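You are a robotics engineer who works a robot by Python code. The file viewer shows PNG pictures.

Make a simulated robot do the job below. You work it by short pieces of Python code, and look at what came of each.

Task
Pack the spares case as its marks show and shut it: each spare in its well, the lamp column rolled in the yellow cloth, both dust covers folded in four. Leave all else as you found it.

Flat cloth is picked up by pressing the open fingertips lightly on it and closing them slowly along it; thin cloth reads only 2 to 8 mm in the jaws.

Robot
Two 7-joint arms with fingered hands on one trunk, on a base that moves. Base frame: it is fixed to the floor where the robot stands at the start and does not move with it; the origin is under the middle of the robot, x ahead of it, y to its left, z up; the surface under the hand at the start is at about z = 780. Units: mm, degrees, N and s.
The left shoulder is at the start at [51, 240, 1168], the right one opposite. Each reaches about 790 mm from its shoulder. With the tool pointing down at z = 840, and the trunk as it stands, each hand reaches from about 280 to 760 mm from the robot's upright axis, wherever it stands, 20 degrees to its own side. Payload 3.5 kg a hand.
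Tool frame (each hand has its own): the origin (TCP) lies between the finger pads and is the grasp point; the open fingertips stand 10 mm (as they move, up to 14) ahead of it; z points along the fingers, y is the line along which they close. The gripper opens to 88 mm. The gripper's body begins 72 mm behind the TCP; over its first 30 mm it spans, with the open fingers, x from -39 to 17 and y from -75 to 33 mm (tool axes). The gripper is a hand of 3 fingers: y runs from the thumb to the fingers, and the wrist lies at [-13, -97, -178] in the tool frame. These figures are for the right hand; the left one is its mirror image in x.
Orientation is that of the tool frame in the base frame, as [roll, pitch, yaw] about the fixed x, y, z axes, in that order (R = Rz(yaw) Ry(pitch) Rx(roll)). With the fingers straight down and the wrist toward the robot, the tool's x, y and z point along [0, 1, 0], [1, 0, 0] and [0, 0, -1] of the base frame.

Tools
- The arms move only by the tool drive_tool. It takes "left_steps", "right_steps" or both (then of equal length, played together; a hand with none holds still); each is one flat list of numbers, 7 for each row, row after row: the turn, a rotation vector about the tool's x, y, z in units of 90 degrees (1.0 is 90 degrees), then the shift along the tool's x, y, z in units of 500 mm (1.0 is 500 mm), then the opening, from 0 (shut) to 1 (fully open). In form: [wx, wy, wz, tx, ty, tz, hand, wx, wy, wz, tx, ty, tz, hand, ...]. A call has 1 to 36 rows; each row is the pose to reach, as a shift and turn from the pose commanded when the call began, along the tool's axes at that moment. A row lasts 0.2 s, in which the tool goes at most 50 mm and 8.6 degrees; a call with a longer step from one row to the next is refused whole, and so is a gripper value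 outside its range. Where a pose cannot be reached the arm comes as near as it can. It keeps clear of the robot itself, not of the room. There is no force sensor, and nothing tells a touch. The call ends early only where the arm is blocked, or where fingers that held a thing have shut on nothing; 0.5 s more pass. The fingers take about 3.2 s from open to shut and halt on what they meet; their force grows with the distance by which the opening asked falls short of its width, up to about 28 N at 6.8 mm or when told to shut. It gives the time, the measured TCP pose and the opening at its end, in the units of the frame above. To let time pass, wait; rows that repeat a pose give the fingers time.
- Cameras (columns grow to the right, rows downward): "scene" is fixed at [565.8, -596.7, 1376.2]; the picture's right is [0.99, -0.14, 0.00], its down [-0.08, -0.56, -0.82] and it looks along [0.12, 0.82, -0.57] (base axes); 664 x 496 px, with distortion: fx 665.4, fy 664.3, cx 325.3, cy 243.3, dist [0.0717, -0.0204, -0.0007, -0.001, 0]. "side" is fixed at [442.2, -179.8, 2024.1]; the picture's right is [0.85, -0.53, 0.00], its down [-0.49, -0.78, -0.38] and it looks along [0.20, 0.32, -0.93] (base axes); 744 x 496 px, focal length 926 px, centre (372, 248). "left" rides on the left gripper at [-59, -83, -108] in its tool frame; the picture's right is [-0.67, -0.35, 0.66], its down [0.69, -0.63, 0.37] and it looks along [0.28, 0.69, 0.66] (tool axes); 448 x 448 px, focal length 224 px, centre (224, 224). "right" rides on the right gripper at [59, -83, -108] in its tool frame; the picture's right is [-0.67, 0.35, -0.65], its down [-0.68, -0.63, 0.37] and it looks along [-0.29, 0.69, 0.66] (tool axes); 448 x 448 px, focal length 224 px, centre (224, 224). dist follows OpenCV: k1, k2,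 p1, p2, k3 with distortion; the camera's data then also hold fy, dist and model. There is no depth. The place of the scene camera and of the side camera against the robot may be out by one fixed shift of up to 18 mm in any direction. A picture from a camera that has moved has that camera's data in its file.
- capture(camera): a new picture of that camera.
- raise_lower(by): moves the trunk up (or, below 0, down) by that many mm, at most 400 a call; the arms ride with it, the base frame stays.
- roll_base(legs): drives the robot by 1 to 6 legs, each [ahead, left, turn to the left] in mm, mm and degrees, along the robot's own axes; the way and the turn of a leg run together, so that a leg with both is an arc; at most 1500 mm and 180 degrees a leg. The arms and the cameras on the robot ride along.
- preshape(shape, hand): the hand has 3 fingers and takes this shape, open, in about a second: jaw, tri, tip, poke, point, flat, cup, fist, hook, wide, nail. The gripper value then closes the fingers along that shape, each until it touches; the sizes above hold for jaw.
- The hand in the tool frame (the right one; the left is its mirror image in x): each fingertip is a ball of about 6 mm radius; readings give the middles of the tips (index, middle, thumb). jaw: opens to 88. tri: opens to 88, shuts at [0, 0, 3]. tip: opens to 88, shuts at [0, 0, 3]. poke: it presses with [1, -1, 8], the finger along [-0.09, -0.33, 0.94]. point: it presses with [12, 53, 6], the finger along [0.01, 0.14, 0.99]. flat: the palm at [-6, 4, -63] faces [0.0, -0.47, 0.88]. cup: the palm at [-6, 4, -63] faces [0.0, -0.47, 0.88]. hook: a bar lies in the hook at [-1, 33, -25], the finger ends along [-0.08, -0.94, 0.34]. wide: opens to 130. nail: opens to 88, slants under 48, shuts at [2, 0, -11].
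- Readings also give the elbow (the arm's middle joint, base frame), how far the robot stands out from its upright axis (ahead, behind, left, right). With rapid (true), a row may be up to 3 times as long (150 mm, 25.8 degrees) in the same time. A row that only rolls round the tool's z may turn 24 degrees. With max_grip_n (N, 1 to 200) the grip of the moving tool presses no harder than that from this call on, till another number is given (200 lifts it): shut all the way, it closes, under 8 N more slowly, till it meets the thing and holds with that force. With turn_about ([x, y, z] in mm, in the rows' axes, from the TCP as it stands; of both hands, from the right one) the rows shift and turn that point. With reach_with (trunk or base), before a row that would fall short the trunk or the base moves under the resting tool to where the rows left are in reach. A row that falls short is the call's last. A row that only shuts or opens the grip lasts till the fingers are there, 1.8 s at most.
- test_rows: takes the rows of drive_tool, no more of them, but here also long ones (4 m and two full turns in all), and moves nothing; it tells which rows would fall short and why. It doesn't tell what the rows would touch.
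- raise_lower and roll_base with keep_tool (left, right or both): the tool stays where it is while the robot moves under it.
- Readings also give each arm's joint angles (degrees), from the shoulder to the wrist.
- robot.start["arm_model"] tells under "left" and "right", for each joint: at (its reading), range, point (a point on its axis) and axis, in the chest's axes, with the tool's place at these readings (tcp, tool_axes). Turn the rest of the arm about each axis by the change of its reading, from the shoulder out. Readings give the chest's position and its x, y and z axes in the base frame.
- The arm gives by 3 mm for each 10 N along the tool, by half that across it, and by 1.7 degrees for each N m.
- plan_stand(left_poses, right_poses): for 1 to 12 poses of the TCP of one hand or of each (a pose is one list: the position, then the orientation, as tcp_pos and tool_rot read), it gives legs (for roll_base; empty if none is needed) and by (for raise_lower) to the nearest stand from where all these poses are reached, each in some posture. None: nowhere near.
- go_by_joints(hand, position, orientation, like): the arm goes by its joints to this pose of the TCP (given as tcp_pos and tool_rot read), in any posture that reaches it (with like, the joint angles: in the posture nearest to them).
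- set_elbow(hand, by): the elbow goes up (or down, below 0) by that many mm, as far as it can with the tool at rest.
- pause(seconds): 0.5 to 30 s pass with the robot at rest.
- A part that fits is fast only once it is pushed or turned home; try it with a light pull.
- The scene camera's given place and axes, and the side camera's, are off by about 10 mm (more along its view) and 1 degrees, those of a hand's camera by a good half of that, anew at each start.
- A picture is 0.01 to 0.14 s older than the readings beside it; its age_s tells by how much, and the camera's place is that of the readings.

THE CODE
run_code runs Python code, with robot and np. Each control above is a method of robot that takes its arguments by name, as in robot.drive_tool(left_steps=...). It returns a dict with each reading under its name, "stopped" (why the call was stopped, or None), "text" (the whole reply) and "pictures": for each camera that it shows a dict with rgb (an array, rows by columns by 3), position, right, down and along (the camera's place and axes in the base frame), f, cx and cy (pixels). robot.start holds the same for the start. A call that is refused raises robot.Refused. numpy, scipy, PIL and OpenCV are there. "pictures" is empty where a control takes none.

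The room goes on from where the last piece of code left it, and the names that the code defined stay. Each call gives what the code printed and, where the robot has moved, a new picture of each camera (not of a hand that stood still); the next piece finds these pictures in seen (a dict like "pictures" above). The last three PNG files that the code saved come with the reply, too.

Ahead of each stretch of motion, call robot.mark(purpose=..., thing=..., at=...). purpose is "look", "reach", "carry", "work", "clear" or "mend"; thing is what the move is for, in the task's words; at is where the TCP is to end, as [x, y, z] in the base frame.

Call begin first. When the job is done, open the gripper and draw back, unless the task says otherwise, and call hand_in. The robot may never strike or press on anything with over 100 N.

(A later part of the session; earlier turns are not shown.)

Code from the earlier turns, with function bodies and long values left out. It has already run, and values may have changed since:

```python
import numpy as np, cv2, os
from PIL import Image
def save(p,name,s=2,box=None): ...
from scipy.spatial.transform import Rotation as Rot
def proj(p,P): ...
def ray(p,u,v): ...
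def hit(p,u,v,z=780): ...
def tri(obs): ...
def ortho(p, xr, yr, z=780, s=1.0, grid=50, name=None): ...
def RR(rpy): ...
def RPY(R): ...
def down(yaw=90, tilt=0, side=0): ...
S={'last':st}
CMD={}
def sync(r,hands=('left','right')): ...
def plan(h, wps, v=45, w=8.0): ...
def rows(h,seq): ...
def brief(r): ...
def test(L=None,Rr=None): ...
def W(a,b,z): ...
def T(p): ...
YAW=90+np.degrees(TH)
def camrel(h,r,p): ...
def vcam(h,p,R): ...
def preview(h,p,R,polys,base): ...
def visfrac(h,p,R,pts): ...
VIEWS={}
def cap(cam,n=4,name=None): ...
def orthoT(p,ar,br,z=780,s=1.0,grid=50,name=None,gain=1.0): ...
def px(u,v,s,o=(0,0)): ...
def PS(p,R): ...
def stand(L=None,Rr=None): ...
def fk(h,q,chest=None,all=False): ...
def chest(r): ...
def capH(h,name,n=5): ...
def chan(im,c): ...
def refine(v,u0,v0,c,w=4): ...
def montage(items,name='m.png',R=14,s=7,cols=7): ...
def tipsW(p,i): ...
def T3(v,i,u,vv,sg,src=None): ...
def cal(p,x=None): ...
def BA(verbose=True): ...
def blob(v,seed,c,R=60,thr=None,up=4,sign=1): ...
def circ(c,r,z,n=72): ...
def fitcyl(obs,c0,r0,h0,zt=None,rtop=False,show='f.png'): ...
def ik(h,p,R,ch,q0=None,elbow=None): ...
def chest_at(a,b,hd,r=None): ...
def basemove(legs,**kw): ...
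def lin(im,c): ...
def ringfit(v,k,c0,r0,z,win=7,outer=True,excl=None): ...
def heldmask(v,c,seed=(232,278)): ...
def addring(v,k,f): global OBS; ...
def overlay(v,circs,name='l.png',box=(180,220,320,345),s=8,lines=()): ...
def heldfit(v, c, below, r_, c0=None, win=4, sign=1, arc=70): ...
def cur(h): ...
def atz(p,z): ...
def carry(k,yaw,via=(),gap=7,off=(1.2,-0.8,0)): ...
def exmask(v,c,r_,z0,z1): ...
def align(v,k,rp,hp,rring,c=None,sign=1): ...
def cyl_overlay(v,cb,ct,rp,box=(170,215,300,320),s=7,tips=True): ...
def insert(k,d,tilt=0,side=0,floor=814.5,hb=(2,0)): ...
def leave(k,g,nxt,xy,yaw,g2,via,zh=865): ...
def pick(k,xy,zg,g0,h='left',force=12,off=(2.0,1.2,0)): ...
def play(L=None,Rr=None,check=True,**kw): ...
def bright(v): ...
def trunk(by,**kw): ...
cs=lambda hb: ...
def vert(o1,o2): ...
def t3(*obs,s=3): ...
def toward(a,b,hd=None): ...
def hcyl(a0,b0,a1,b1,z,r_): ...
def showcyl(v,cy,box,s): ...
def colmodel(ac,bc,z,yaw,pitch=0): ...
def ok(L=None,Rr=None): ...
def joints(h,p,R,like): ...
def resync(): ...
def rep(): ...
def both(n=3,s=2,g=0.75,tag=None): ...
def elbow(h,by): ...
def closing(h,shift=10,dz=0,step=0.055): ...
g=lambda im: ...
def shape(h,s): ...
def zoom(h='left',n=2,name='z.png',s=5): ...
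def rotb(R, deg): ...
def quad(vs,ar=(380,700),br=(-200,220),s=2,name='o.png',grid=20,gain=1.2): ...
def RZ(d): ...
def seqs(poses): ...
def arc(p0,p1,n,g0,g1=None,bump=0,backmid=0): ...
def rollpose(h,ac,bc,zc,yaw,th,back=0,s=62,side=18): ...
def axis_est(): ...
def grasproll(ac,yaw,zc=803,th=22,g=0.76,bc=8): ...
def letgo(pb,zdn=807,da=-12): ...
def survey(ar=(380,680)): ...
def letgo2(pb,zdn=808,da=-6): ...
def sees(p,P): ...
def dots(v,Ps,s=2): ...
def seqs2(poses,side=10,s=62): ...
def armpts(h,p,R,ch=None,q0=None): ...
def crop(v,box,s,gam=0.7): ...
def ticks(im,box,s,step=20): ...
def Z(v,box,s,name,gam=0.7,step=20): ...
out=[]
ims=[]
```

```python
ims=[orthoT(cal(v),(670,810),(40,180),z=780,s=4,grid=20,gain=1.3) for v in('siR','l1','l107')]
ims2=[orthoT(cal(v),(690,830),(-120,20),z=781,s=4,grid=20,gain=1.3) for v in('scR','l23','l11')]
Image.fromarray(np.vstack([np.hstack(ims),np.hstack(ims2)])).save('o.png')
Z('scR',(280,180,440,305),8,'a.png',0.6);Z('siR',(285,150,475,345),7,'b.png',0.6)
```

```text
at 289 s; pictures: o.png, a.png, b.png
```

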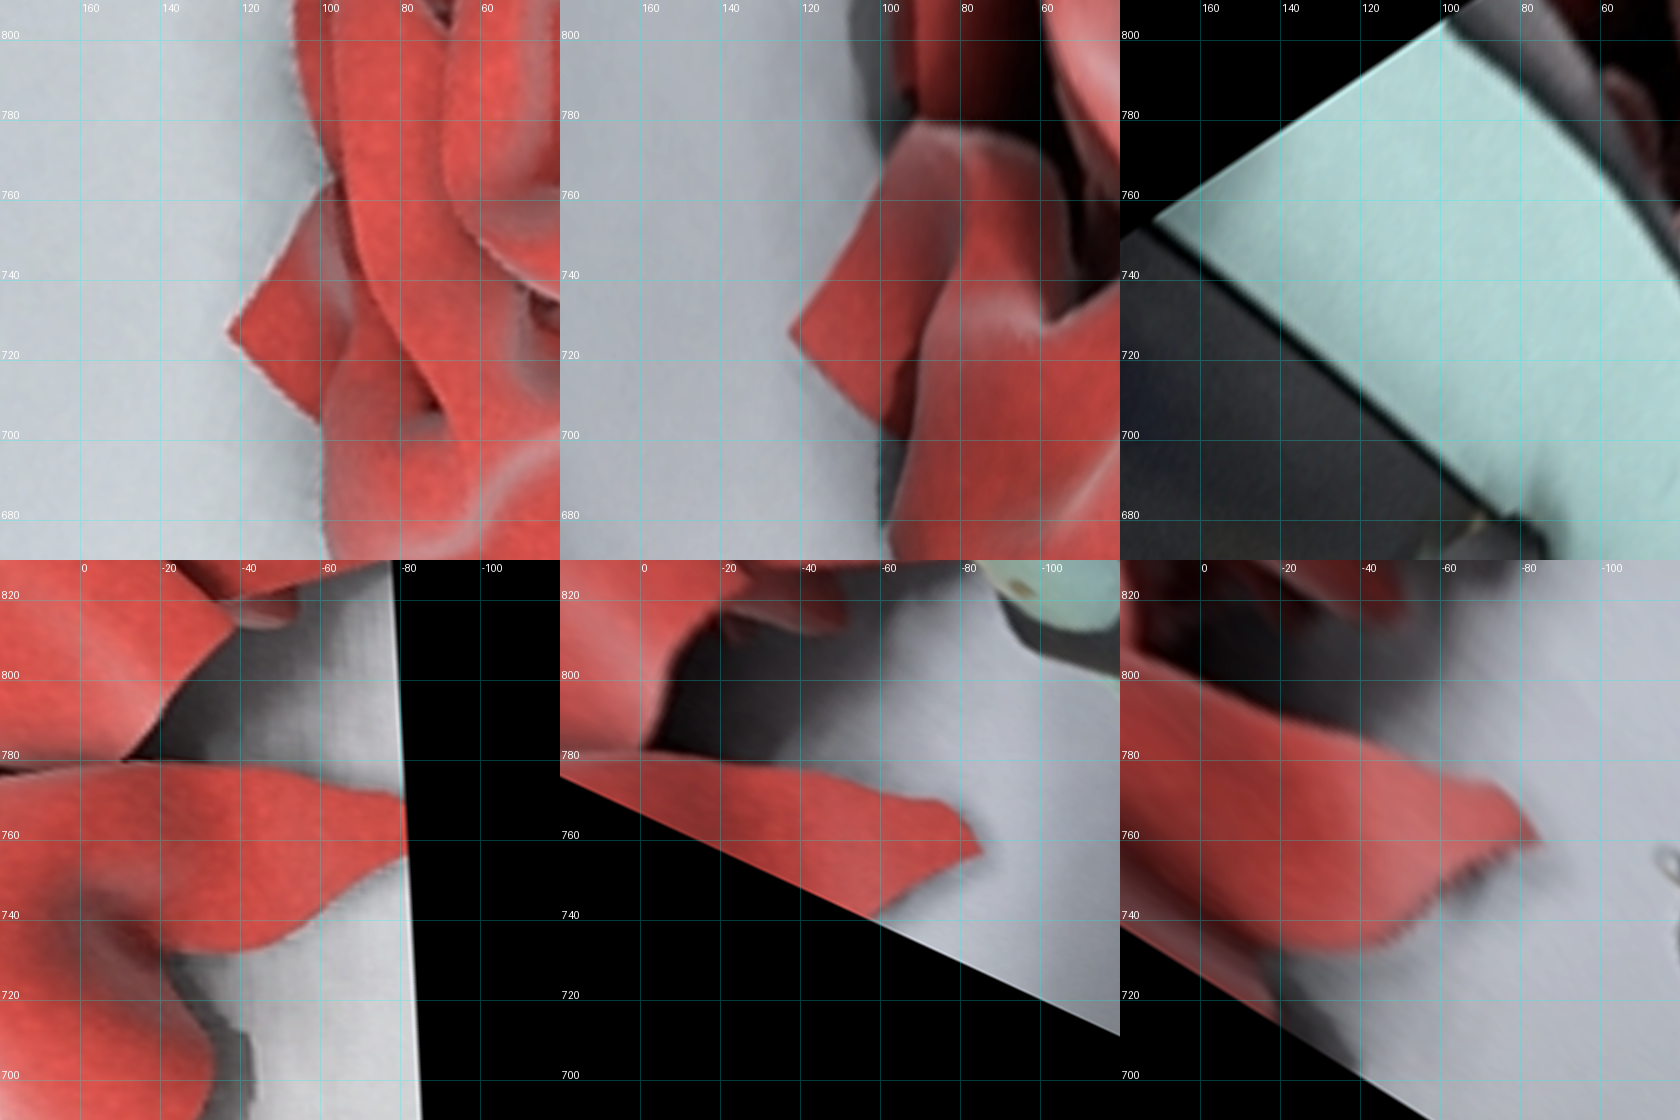

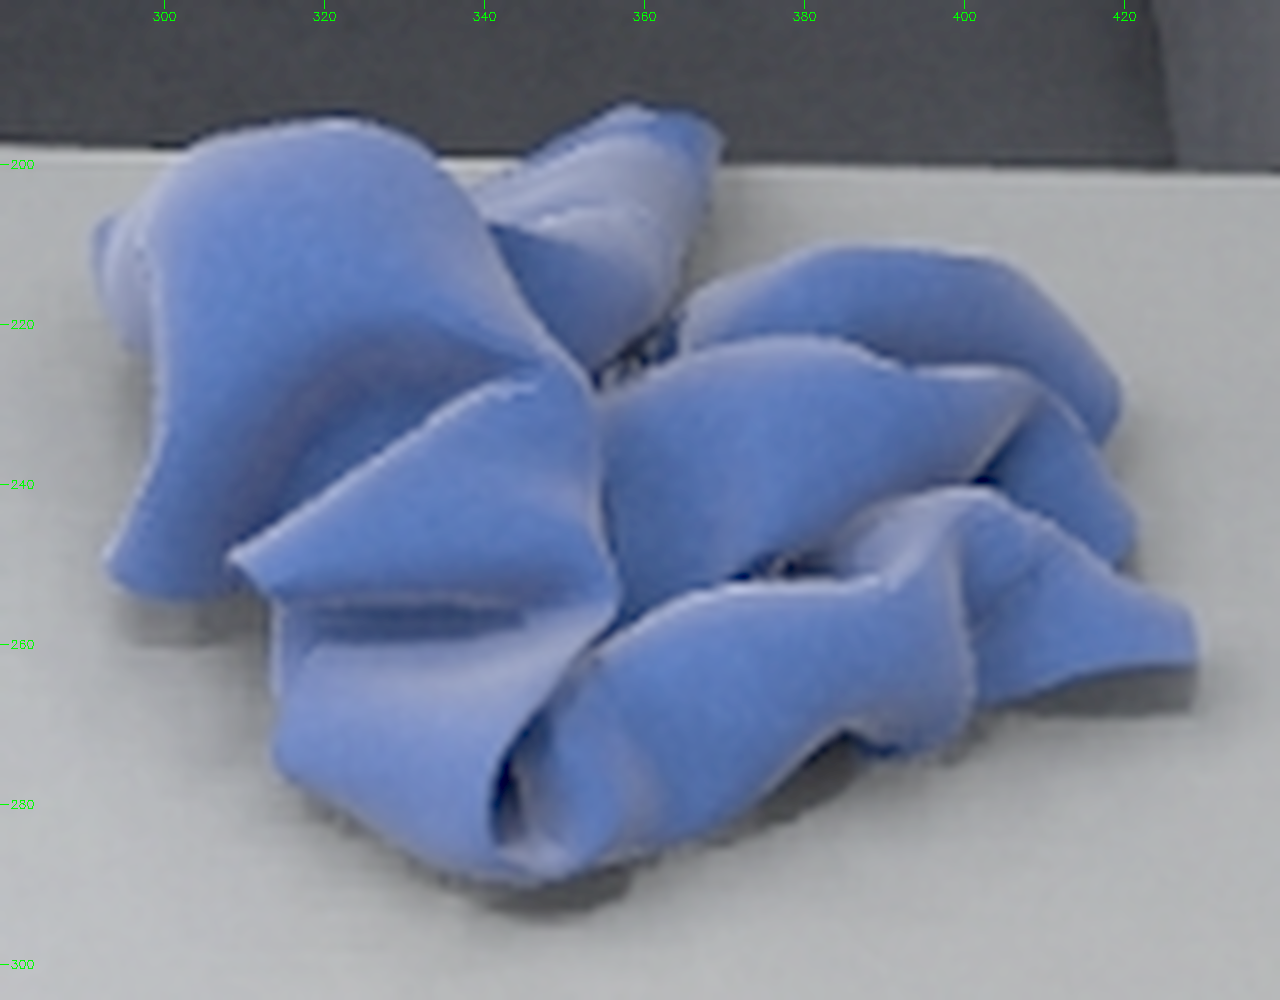

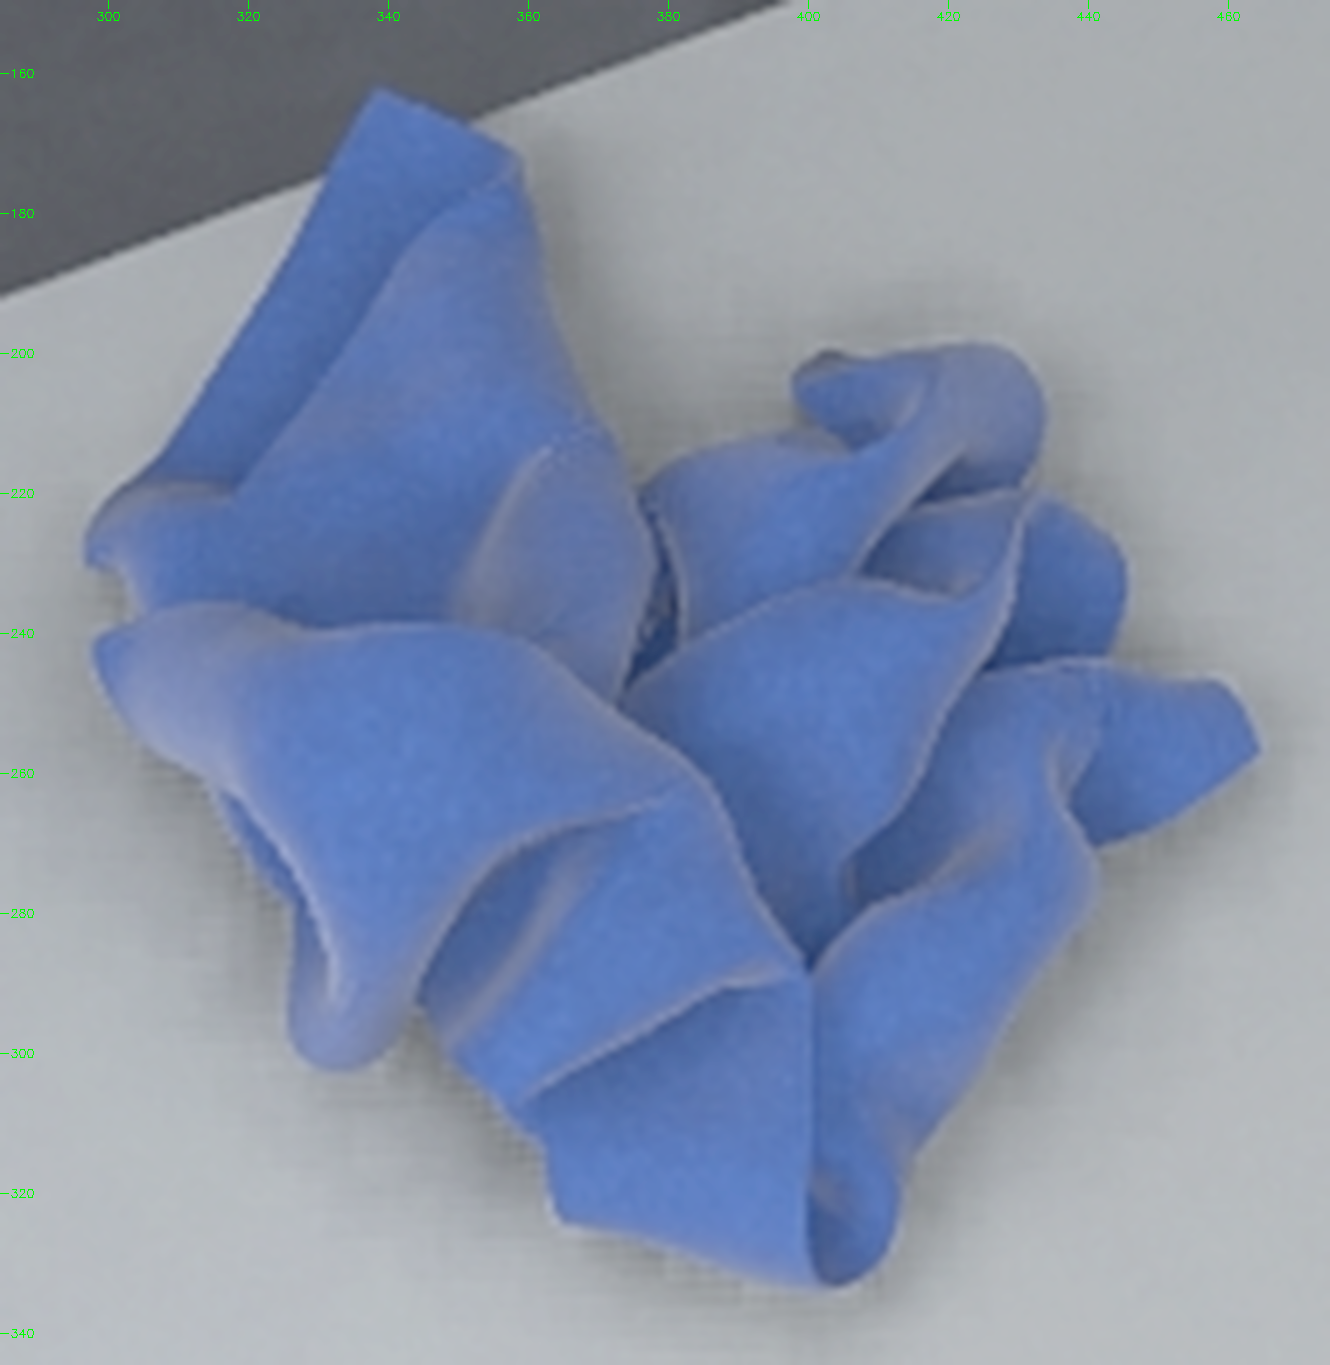

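```python
robot.mark(purpose='reach',thing='red dust cover',at=W(758,-62,789).round().tolist())
r=basemove(toward(22,-20,-9.5))
print(T(np.array(r['robot x, y, heading'][:2]+[0])),T(np.array(r['left_elbow'])).round(),T(np.array(r['right_elbow'])).round())
shape('right','tip');shape('left','tip')
r=S['last'];print(r['right_fingertips'],r['left_fingertips'],r['right_grip_width'],r['left_grip_width'])
k=both(3)
```

```text
t=293.3 stop=None
 left: [607.6, -56.4, 976.9] [179.8, 10.0, 82.4] w=62.7 el=[352.0, 175.0, 992.0] q=[54.4, 13.0, -17.9, 92.6, 54.8, -115.7, 78.6]
 right: [591.6, -178.8, 977.6] [179.8, -9.8, 82.8] w=64.1 el=[282.0, -363.0, 1020.9] q=[58.7, 22.1, -27.8, 91.4, 62.4, -107.7, 81.1]
 base=[14.4, -26.2, -9.1] chest=[23.1, -28.5, 1172.1] trunk=[-248.0, 206.0]
[ 18.53 -23.46   0.  ] [318. 231. 992.] [ 338. -311. 1021.]
right tip 86.0 [[0.4, 48.5, 2.0], [-7.0, -2.6, -34.8], [-0.3, -50.2, 1.4]] None
left tip 82.6 [[-0.3, 49.2, 2.0], [8.4, -2.5, -35.9], [0.4, -49.5, 0.7]] None
[[0.4, 48.5, 2.0], [-6.6, -2.9, -39.5], [-0.3, -50.2, 1.4]] [[-0.3, 49.2, 2.0], [8.4, -2.5, -35.9], [0.4, -49.5, 0.7]] 85.7 82.6
views 134
at 295 s; pictures: scene, right, left, side, lr.png
```

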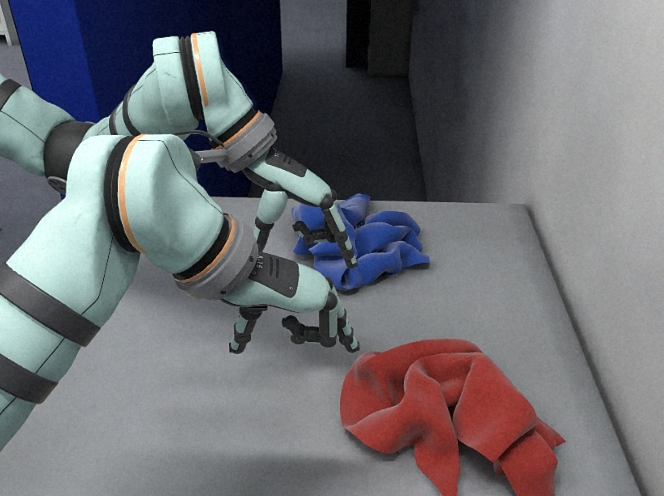

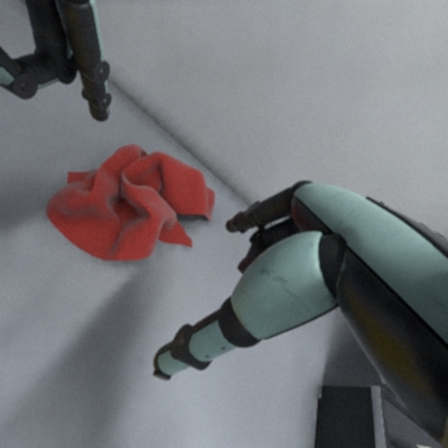

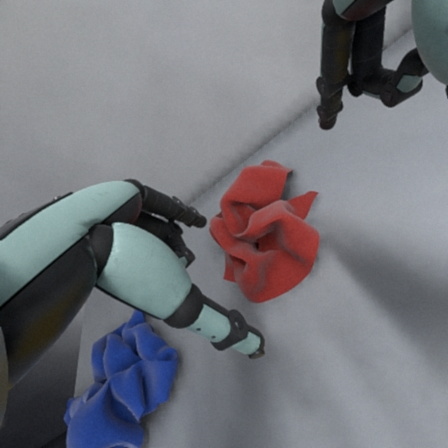

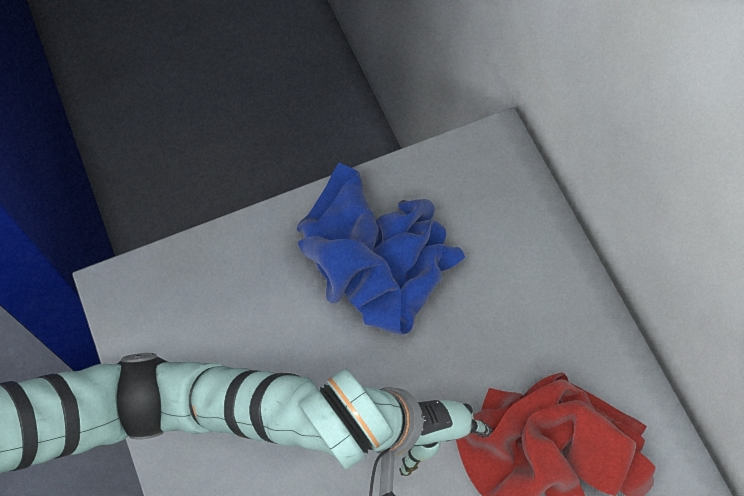

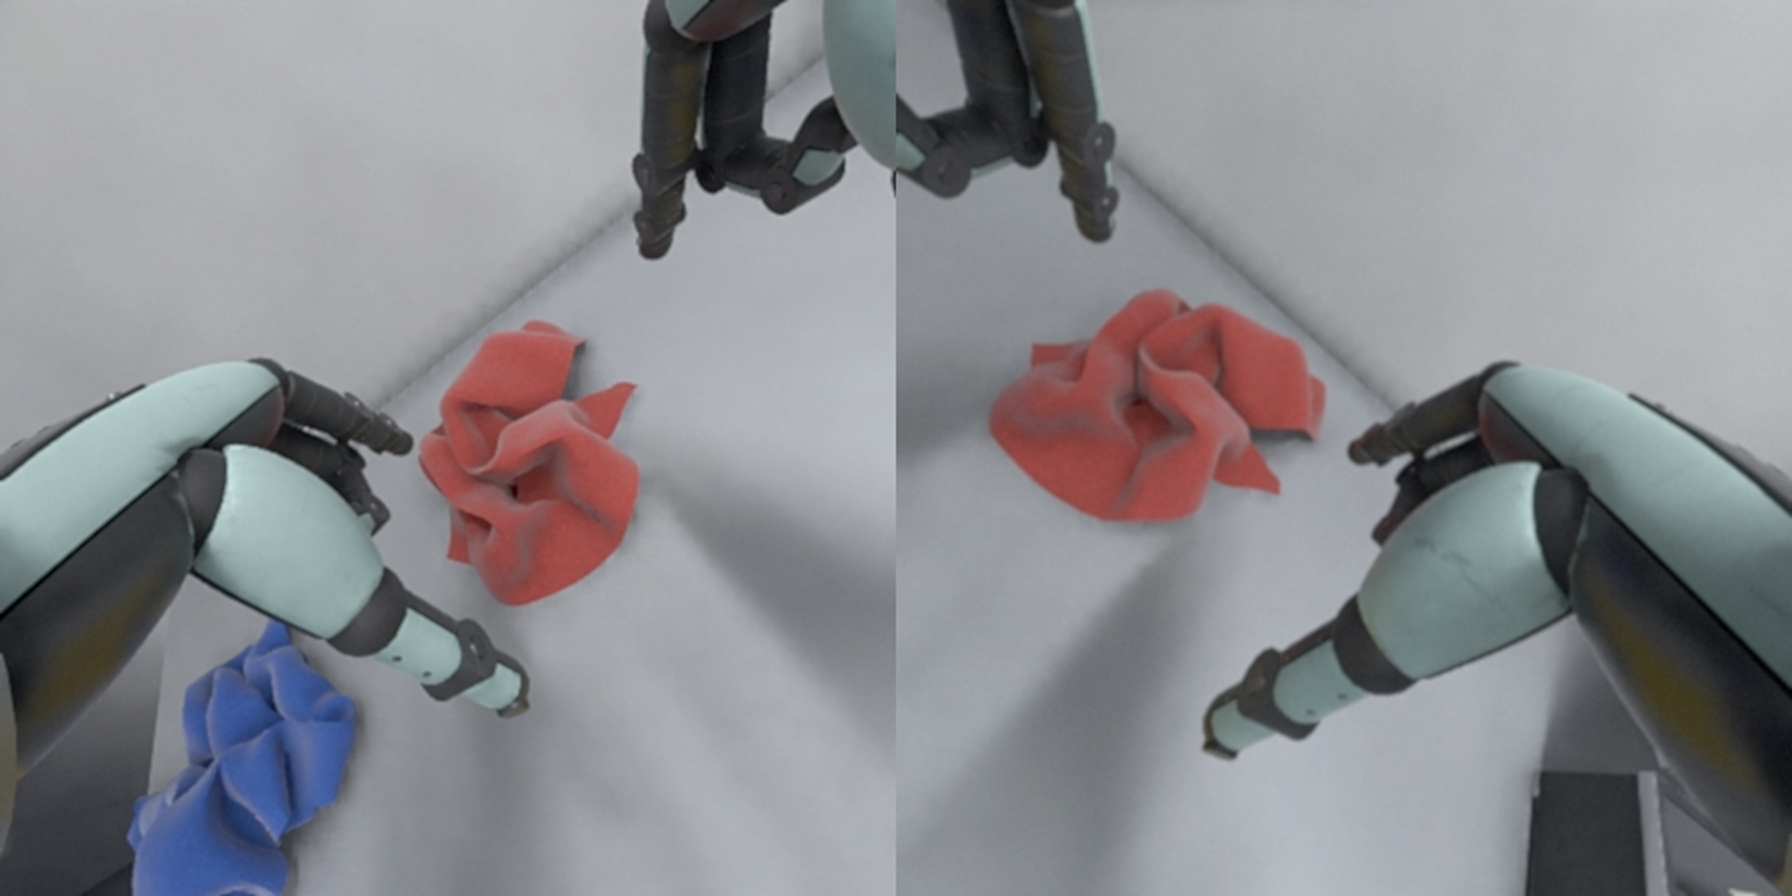

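```python
Rc=down(YAW+10,1.2)
sR=plan('right',[(W(715,-68,955),down(YAW+10,6),0.55)])
sL=plan('left',[(W(470,200,1120),down(YAW-15,35),0.8)])
n=max(len(sL),len(sR))
def stretch(s,n,h):
    # resample a sequence to n rows
    p0,R0,g0=CMD[h];ss=[(p0,R0,g0)]+list(s);out=[]
    for i in range(1,n+1):
        t=i/n*len(s);k=min(int(t),len(s)-1);f=t-k
        a,b=ss[k],ss[k+1]
        out.append((a[0]+(b[0]-a[0])*f,a[1]@Rot.from_rotvec(Rot.from_matrix(a[1].T@b[1]).as_rotvec()*f).as_matrix(),a[2]+(b[2]-a[2])*f))
    return out
def play2(sL,sR,**kw):
    n=max(len(sL),len(sR));return play(L=stretch(sL,n,'left'),Rr=stretch(sR,n,'right'),**kw)
play2(sL,sR)
r=trunk(-100)
print(T(np.array(r['left_elbow'])).round(),T(np.array(r['right_elbow'])).round(),T(np.array(r['right_tcp_pos'])).round())
print(ok(Rr=plan('right',[(W(758,-62,815),Rc,0.47),(W(758,-62,788.5),Rc,0.47,9)])))
k=both(3)
Image.fromarray(orthoT(cal(f'r{k}'),(690,830),(-120,20),z=781,s=5,grid=20,gain=1.3)).save('o.png')
```

```text
Traceback (most recent call last):
  File "code111", line 15, in <module>
    play2(sL,sR)
    ~~~~~^^^^^^^
  File "code111", line 14, in play2
    n=max(len(sL),len(sR));return play(L=stretch(sL,n,'left'),Rr=stretch(sR,n,'right'),**kw)
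                                  ~~~~^^^^^^^^^^^^^^^^^^^^^^^^^^^^^^^^^^^^^^^^^^^^^^^^^^^^^^
  File "code37", line 11, in play
    if 'every row is in reach' not in t: raise RuntimeError(t)
                                         ^^^^^^^^^^^^^^^^^^^^^
RuntimeError: left hand would fall short: row 6 (row 6: joint 4 at its end (1 is at the shoulder); short by 8.0 mm and 1.0 degrees; another posture of the arm reaches the last pose; with reach_with the robot looks for a place from which the rows are in reach)
left fingertips at the last pose, as now bent (base frame): [[533.0, 102.0, 1147.0], [478.0, 136.0, 1148.0], [459.0, 136.0, 1090.0]]
right fingertips at the last pose, as now bent (base frame): [[742.0, -185.0, 958.0], [687.0, -193.0, 993.0], [644.0, -186.0, 949.0]]
at 295 s; pictures: scene, side
```

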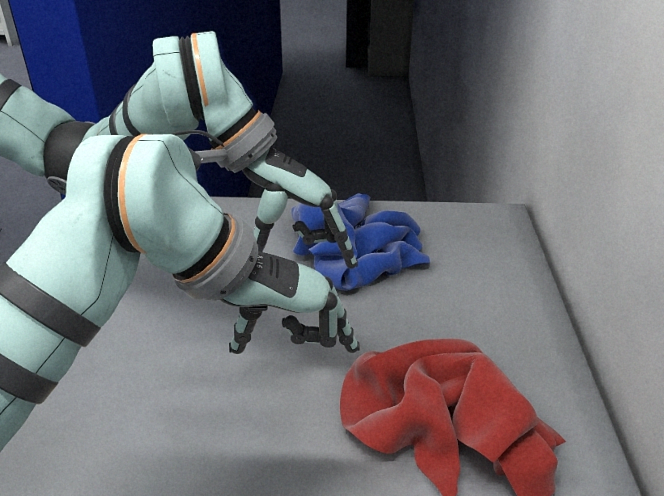

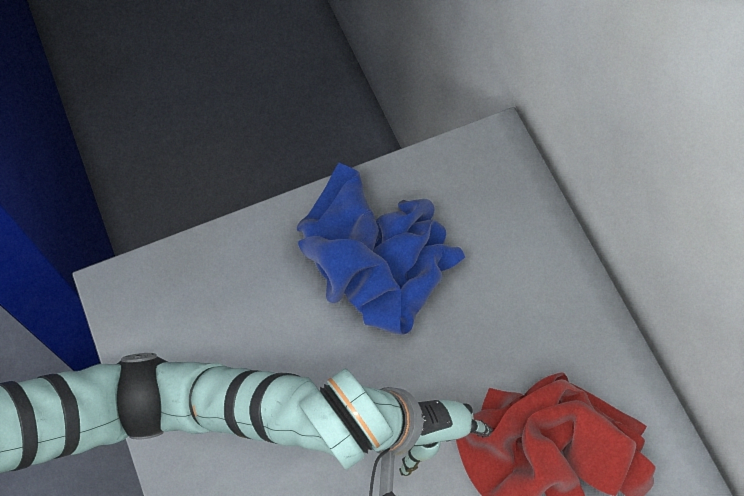

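```python
sL=plan('left',[(W(545,255,1075),down(YAW-45,22),0.8)])
play2(sL,sR)
r=trunk(-100)
print(T(np.array(r['left_elbow'])).round(),T(np.array(r['right_elbow'])).round(),T(np.array(r['right_tcp_pos'])).round())
print(ok(Rr=plan('right',[(W(758,-62,815),Rc,0.47),(W(758,-62,788.5),Rc,0.47,9)])))
k=both(3)
Image.fromarray(orthoT(cal(f'r{k}'),(690,830),(-120,20),z=781,s=5,grid=20,gain=1.3)).save('o.png')
```

```text
t=297.2 stop=None
 left: [579.4, 161.0, 1076.0] [157.7, 0.0, 35.5] w=70.3 el=[304.0, 350.0, 998.0] q=[37.6, 40.6, 14.6, 105.9, 106.2, -104.4, 12.7]
 right: [693.7, -185.8, 955.4] [174.0, 0.0, 90.3] w=44.8 el=[319.0, -320.0, 1073.0] q=[71.6, 16.9, -34.5, 57.9, 49.7, -78.6, 53.6]
 base=[14.4, -26.3, -9.1] chest=[22.7, -28.6, 1172.4] trunk=[-248.0, 206.0]
t=298.8 stop=the arm was blocked; the commanded pose is now the measured one
 left: [580.7, 160.4, 989.7] [158.7, 0.0, 35.7] w=69.7 el=[287.0, 436.0, 988.0] q=[33.2, 65.9, 2.9, 111.6, 110.1, -73.8, 6.9]
 right: [694.0, -185.4, 868.7] [174.4, 0.0, 90.4] w=48.4 el=[329.0, -310.0, 946.0] q=[68.2, 12.6, -20.9, 68.5, 41.5, -89.4, 52.0]
 base=[14.3, -26.3, -9.1] chest=[49.7, -33.2, 1094.8] trunk=[-175.0, 279.0]
[[0.966, -0.1533, -0.2084], [0.1566, 0.9877, -0.0004], [0.2058, -0.0322, 0.9781]] [740.0, 250.0, 580.0, 310.0] the arm was blocked; the commanded pose is now the measured one
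[211. 477. 988.] [ 376. -251.  946.] [715. -68. 869.]
True
views 135
at 299 s; pictures: scene, right, left, side, lr.png, o.png
```

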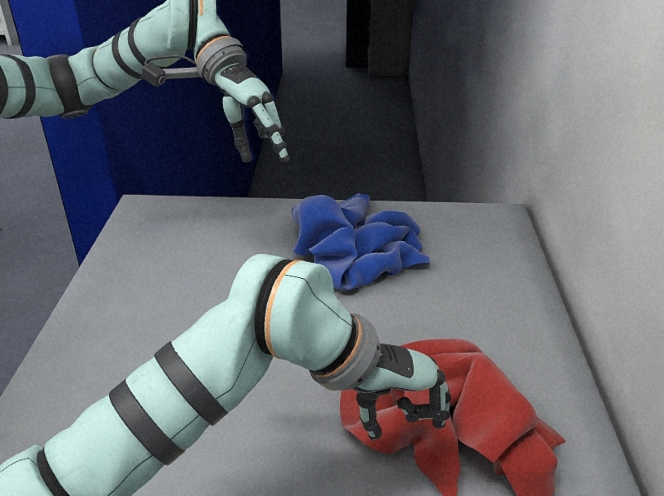

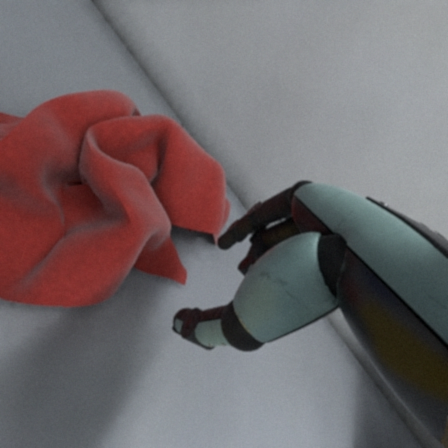

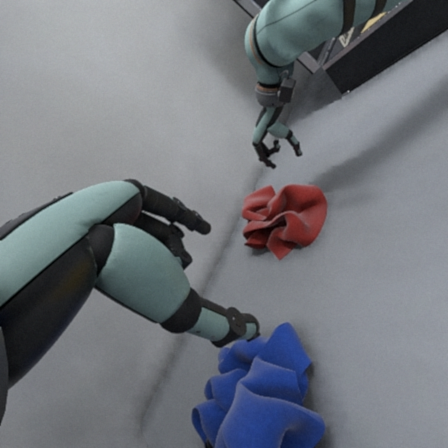

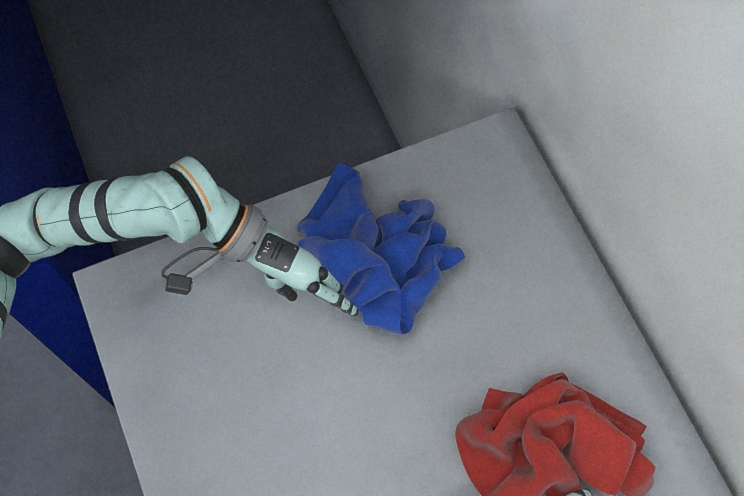

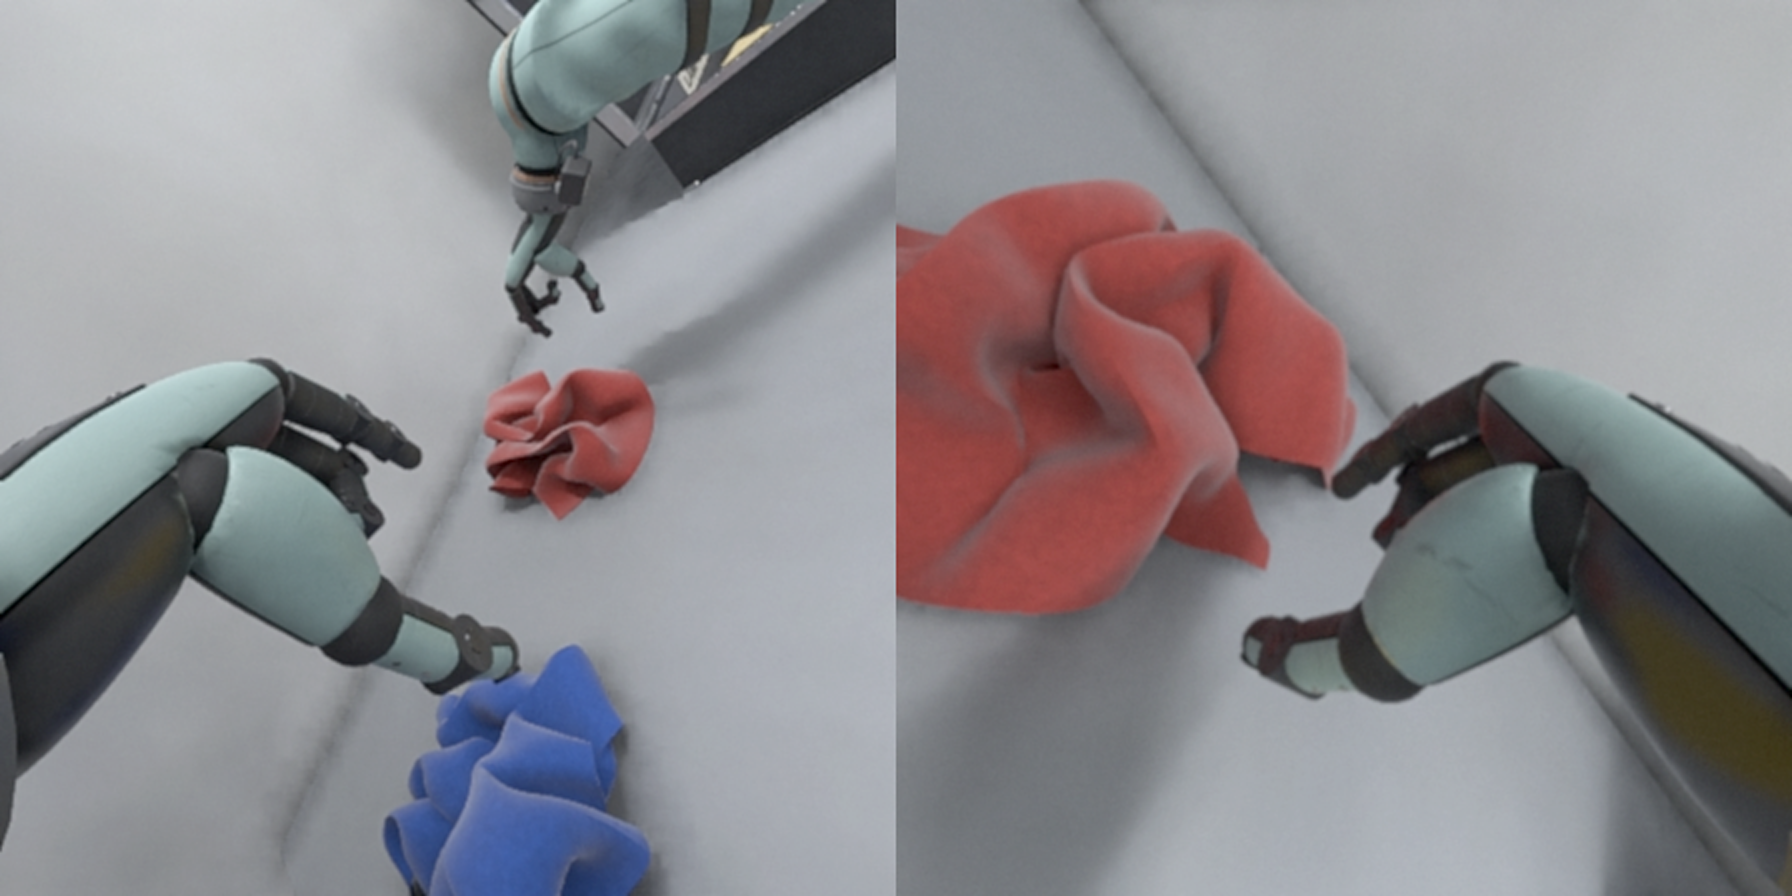

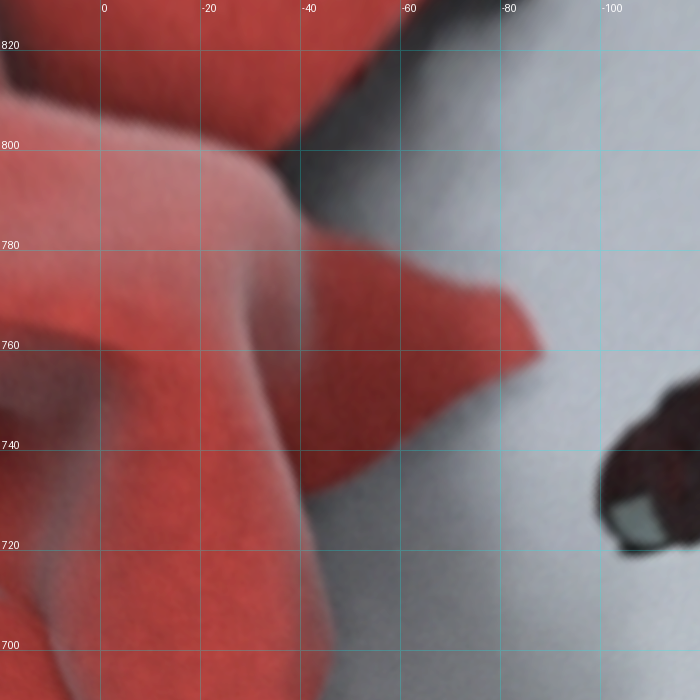

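```python
robot.mark(purpose='mend',thing='left elbow away from the partition',at=[float(x) for x in np.round(S['last']['left_tcp_pos'])])
r=elbow('left',-100);print(r['stands out'],r['text'][:300])
cap('scene',2,'sc9');cap('side',2,'si9')
d=np.abs(VIEWS['sc9']['rgb'].astype(float)-VIEWS['scR']['rgb']).mean(2)
Image.fromarray(np.hstack([g(VIEWS['sc9']['rgb']),np.dstack([np.clip(d*6,0,255).astype(np.uint8)]*3)])).save('o.png')
```

```text
t=300.0 stop=None
 left: [581.2, 160.8, 989.1] [158.6, 0.2, 35.6] w=69.7 el=[328.0, 316.0, 891.0] q=[41.2, 33.7, 23.4, 112.1, 108.8, -118.9, 19.9]
 right: [694.5, -185.4, 867.7] [174.5, 0.0, 90.3] w=48.4 el=[328.0, -310.0, 947.0] q=[68.1, 12.6, -21.0, 68.5, 41.5, -89.3, 52.0]
 base=[14.4, -26.3, -9.1] chest=[50.6, -33.1, 1095.2] trunk=[-175.0, 279.0]
[271. 366. 891.] None
[740.0, 250.0, 460.0, 310.0] t: 300.0
left_tcp_pos: [581.2, 160.8, 989.1]
left_tool_rot: [158.6, 0.2, 35.6]
left_grip_width: 69.7
left_shape: tip
left_fingertips: [[-0.6, 42.5, 4.5], [7.9, -2.7, -40.3], [0.2, -41.2, 2.1]]
left_joint angles: [41.2, 33.7, 23.4, 112.1, 108.8, -118.9, 19.9]
left_elbow: [328.0, 316.0, 891.0]
right_t
at 300 s; pictures: scene, side, o.png
```

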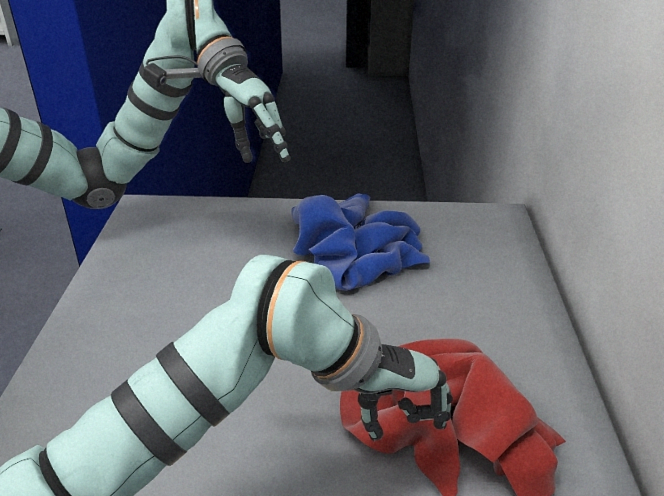

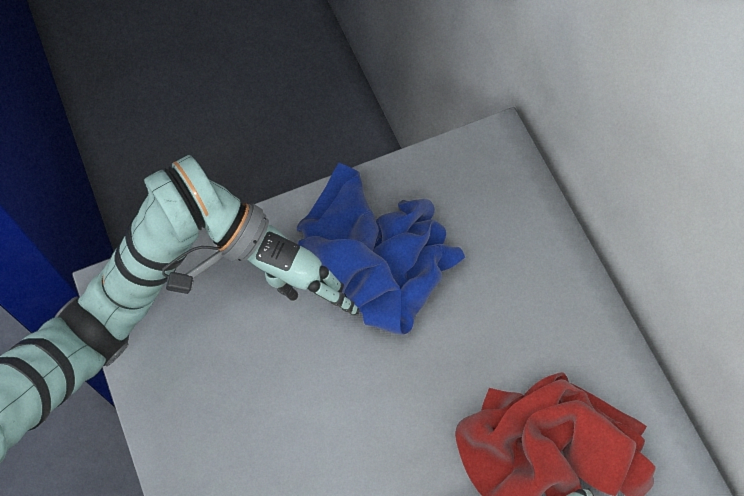

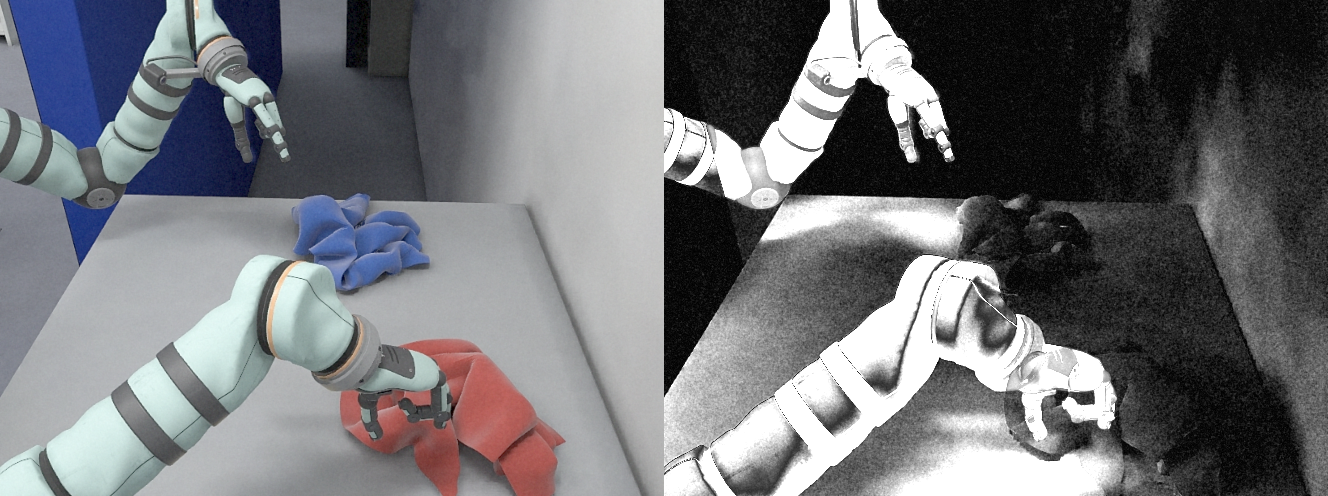

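```python
sync(S['last'])
robot.mark(purpose='reach',thing='red dust cover',at=W(759,-64,788.5).round().tolist())
r=play(Rr=plan('right',[(W(756,-65,820),Rc,0.48,25),(W(759,-64,797),Rc,0.48,12),(W(759,-64,788.3),Rc,0.48,5)]))
capH('right','rA',2)
r=play(Rr=plan('right',[(None,None,0)]*2),max_grip_n=15)
print(T(np.array(r['right_tcp_pos'])+np.array(r['right_fingertips'])@RR(r['right_tool_rot']).T).round(1).tolist())
capH('right','rB',2)
Image.fromarray(np.hstack([crop('rA',(100,180,300,380),4),crop('rB',(100,180,300,380),4)])).save('o.png')
```

```text
OFF right [1.3 1.2 2.2] 0.2
t=301.9 stop=None
 left: [580.5, 161.2, 989.0] [158.7, 0.0, 35.7] w=69.7 el=[328.0, 317.0, 891.0] q=[41.2, 33.7, 23.2, 112.1, 108.7, -118.9, 19.9]
 right: [739.3, -187.2, 790.5] [179.0, 0.1, 90.4] w=41.7 el=[357.0, -257.0, 1007.0] q=[82.1, 6.0, -24.3, 24.3, 39.2, -59.1, 34.4]
 base=[14.4, -26.3, -9.1] chest=[49.4, -32.3, 1095.3] trunk=[-175.0, 279.0]
OFF right [1.2 1.9 3. ] 0.2
t=305.2 stop=None
 left: [580.4, 161.3, 989.3] [158.7, 0.0, 35.7] w=69.7 el=[328.0, 316.0, 891.0] q=[41.3, 33.7, 23.1, 112.0, 108.7, -118.9, 19.9]
 right: [739.2, -186.5, 791.3] [179.0, 0.1, 90.4] w=0.0 el=[357.0, -257.0, 1007.0] q=[82.1, 6.0, -24.3, 24.4, 39.2, -59.2, 34.5]
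 base=[14.4, -26.3, -9.1] chest=[49.0, -32.1, 1095.2] trunk=[-175.0, 279.0]
[[760.7, -59.5, 788.0], [757.4, -69.9, 837.2], [750.6, -64.7, 787.5]]
at 305 s; pictures: scene, right, side, o.png
```

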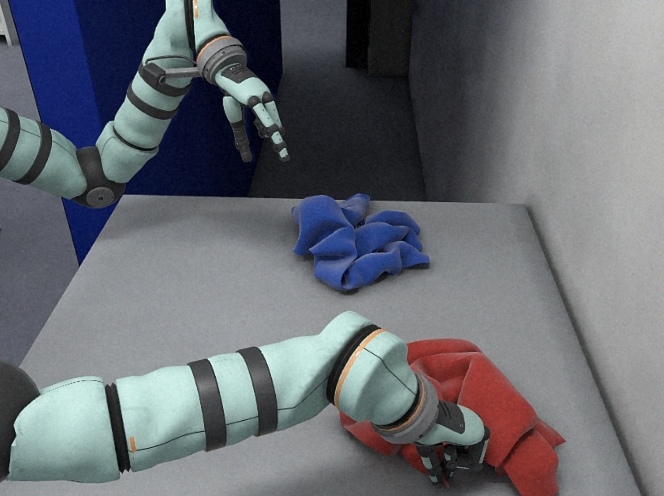

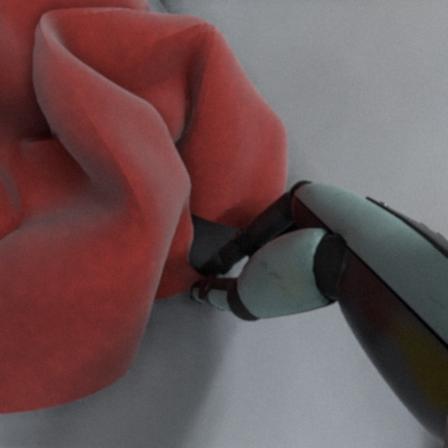

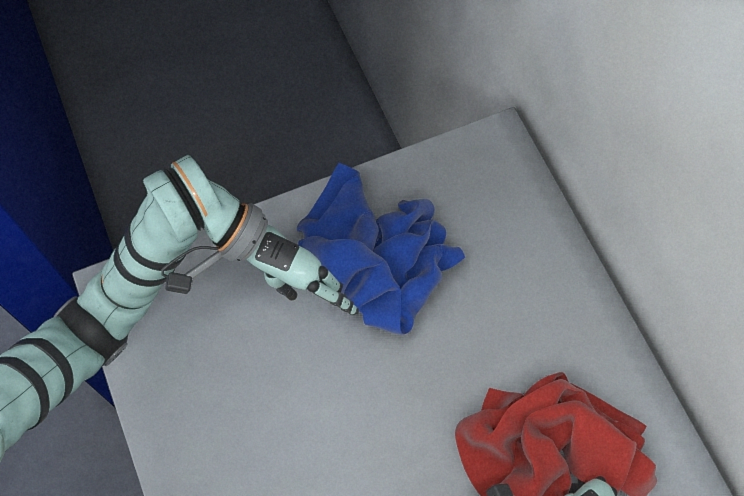

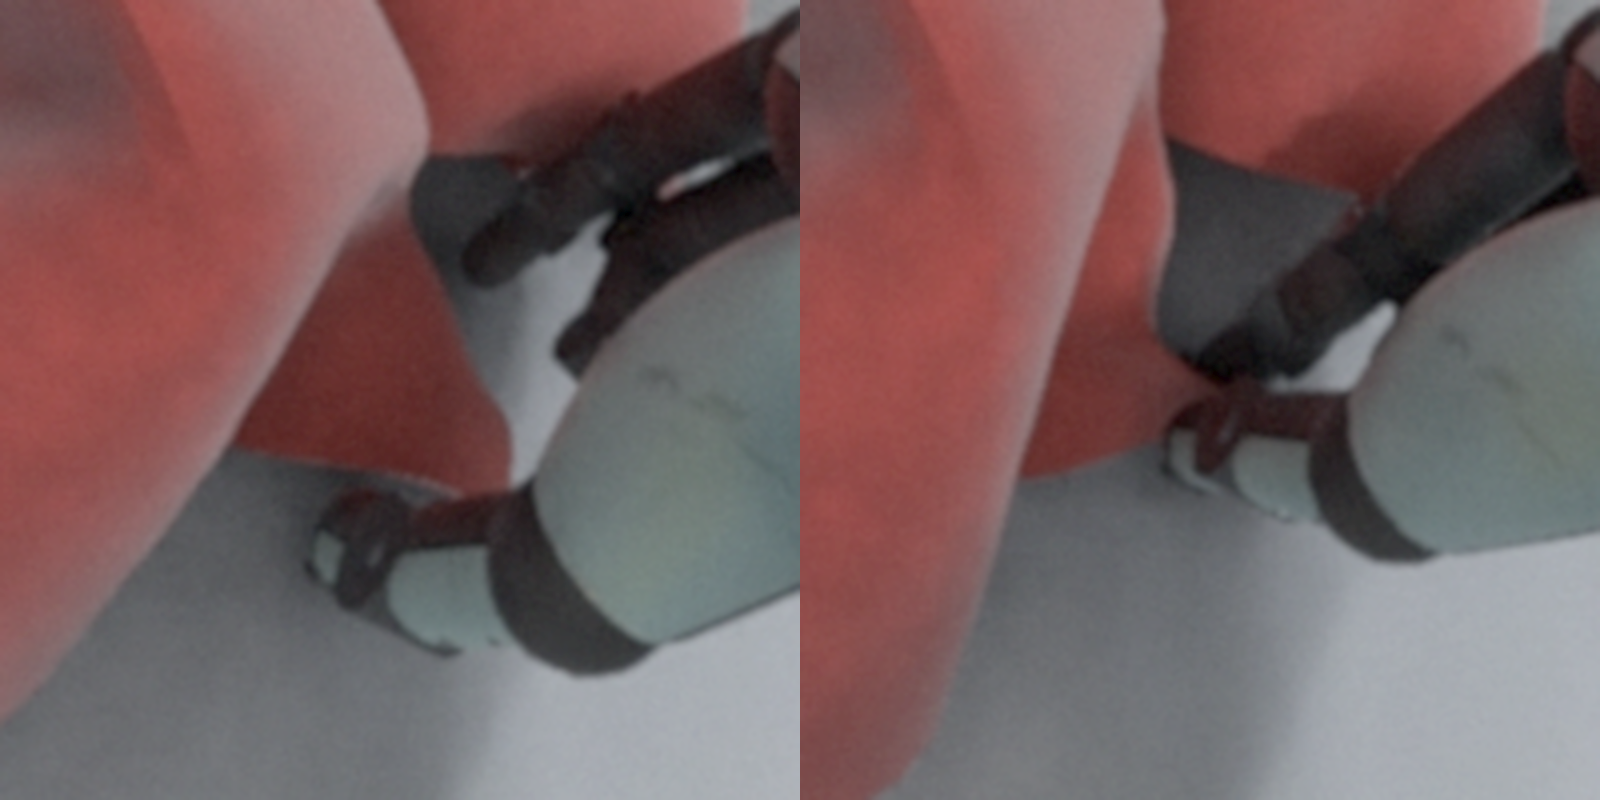

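```python
robot.mark(purpose='work',thing='red dust cover',at=W(600,-30,1300).round().tolist())
r=play(Rr=plan('right',[(W(755,-68,810),Rc,0,11),(W(735,-80,860),down(YAW+10,8),0,25),(W(700,-90,960),down(YAW+10,25),0,35)]))
k=both(2)
```

```text
t=308.1 stop=None
 left: [581.0, 160.9, 989.0] [158.7, 0.0, 35.6] w=69.7 el=[328.0, 317.0, 891.0] q=[41.2, 33.8, 23.2, 112.1, 108.7, -118.9, 19.9]
 right: [675.0, -204.6, 959.9] [154.9, 0.0, 90.5] w=0.0 el=[306.0, -347.0, 924.0] q=[61.4, 18.4, -19.3, 93.2, 34.2, -88.2, 55.1]
 base=[14.4, -26.3, -9.1] chest=[50.1, -32.8, 1095.1] trunk=[-175.0, 279.0]
views 136
at 308 s; pictures: scene, right, side, lr.png
```

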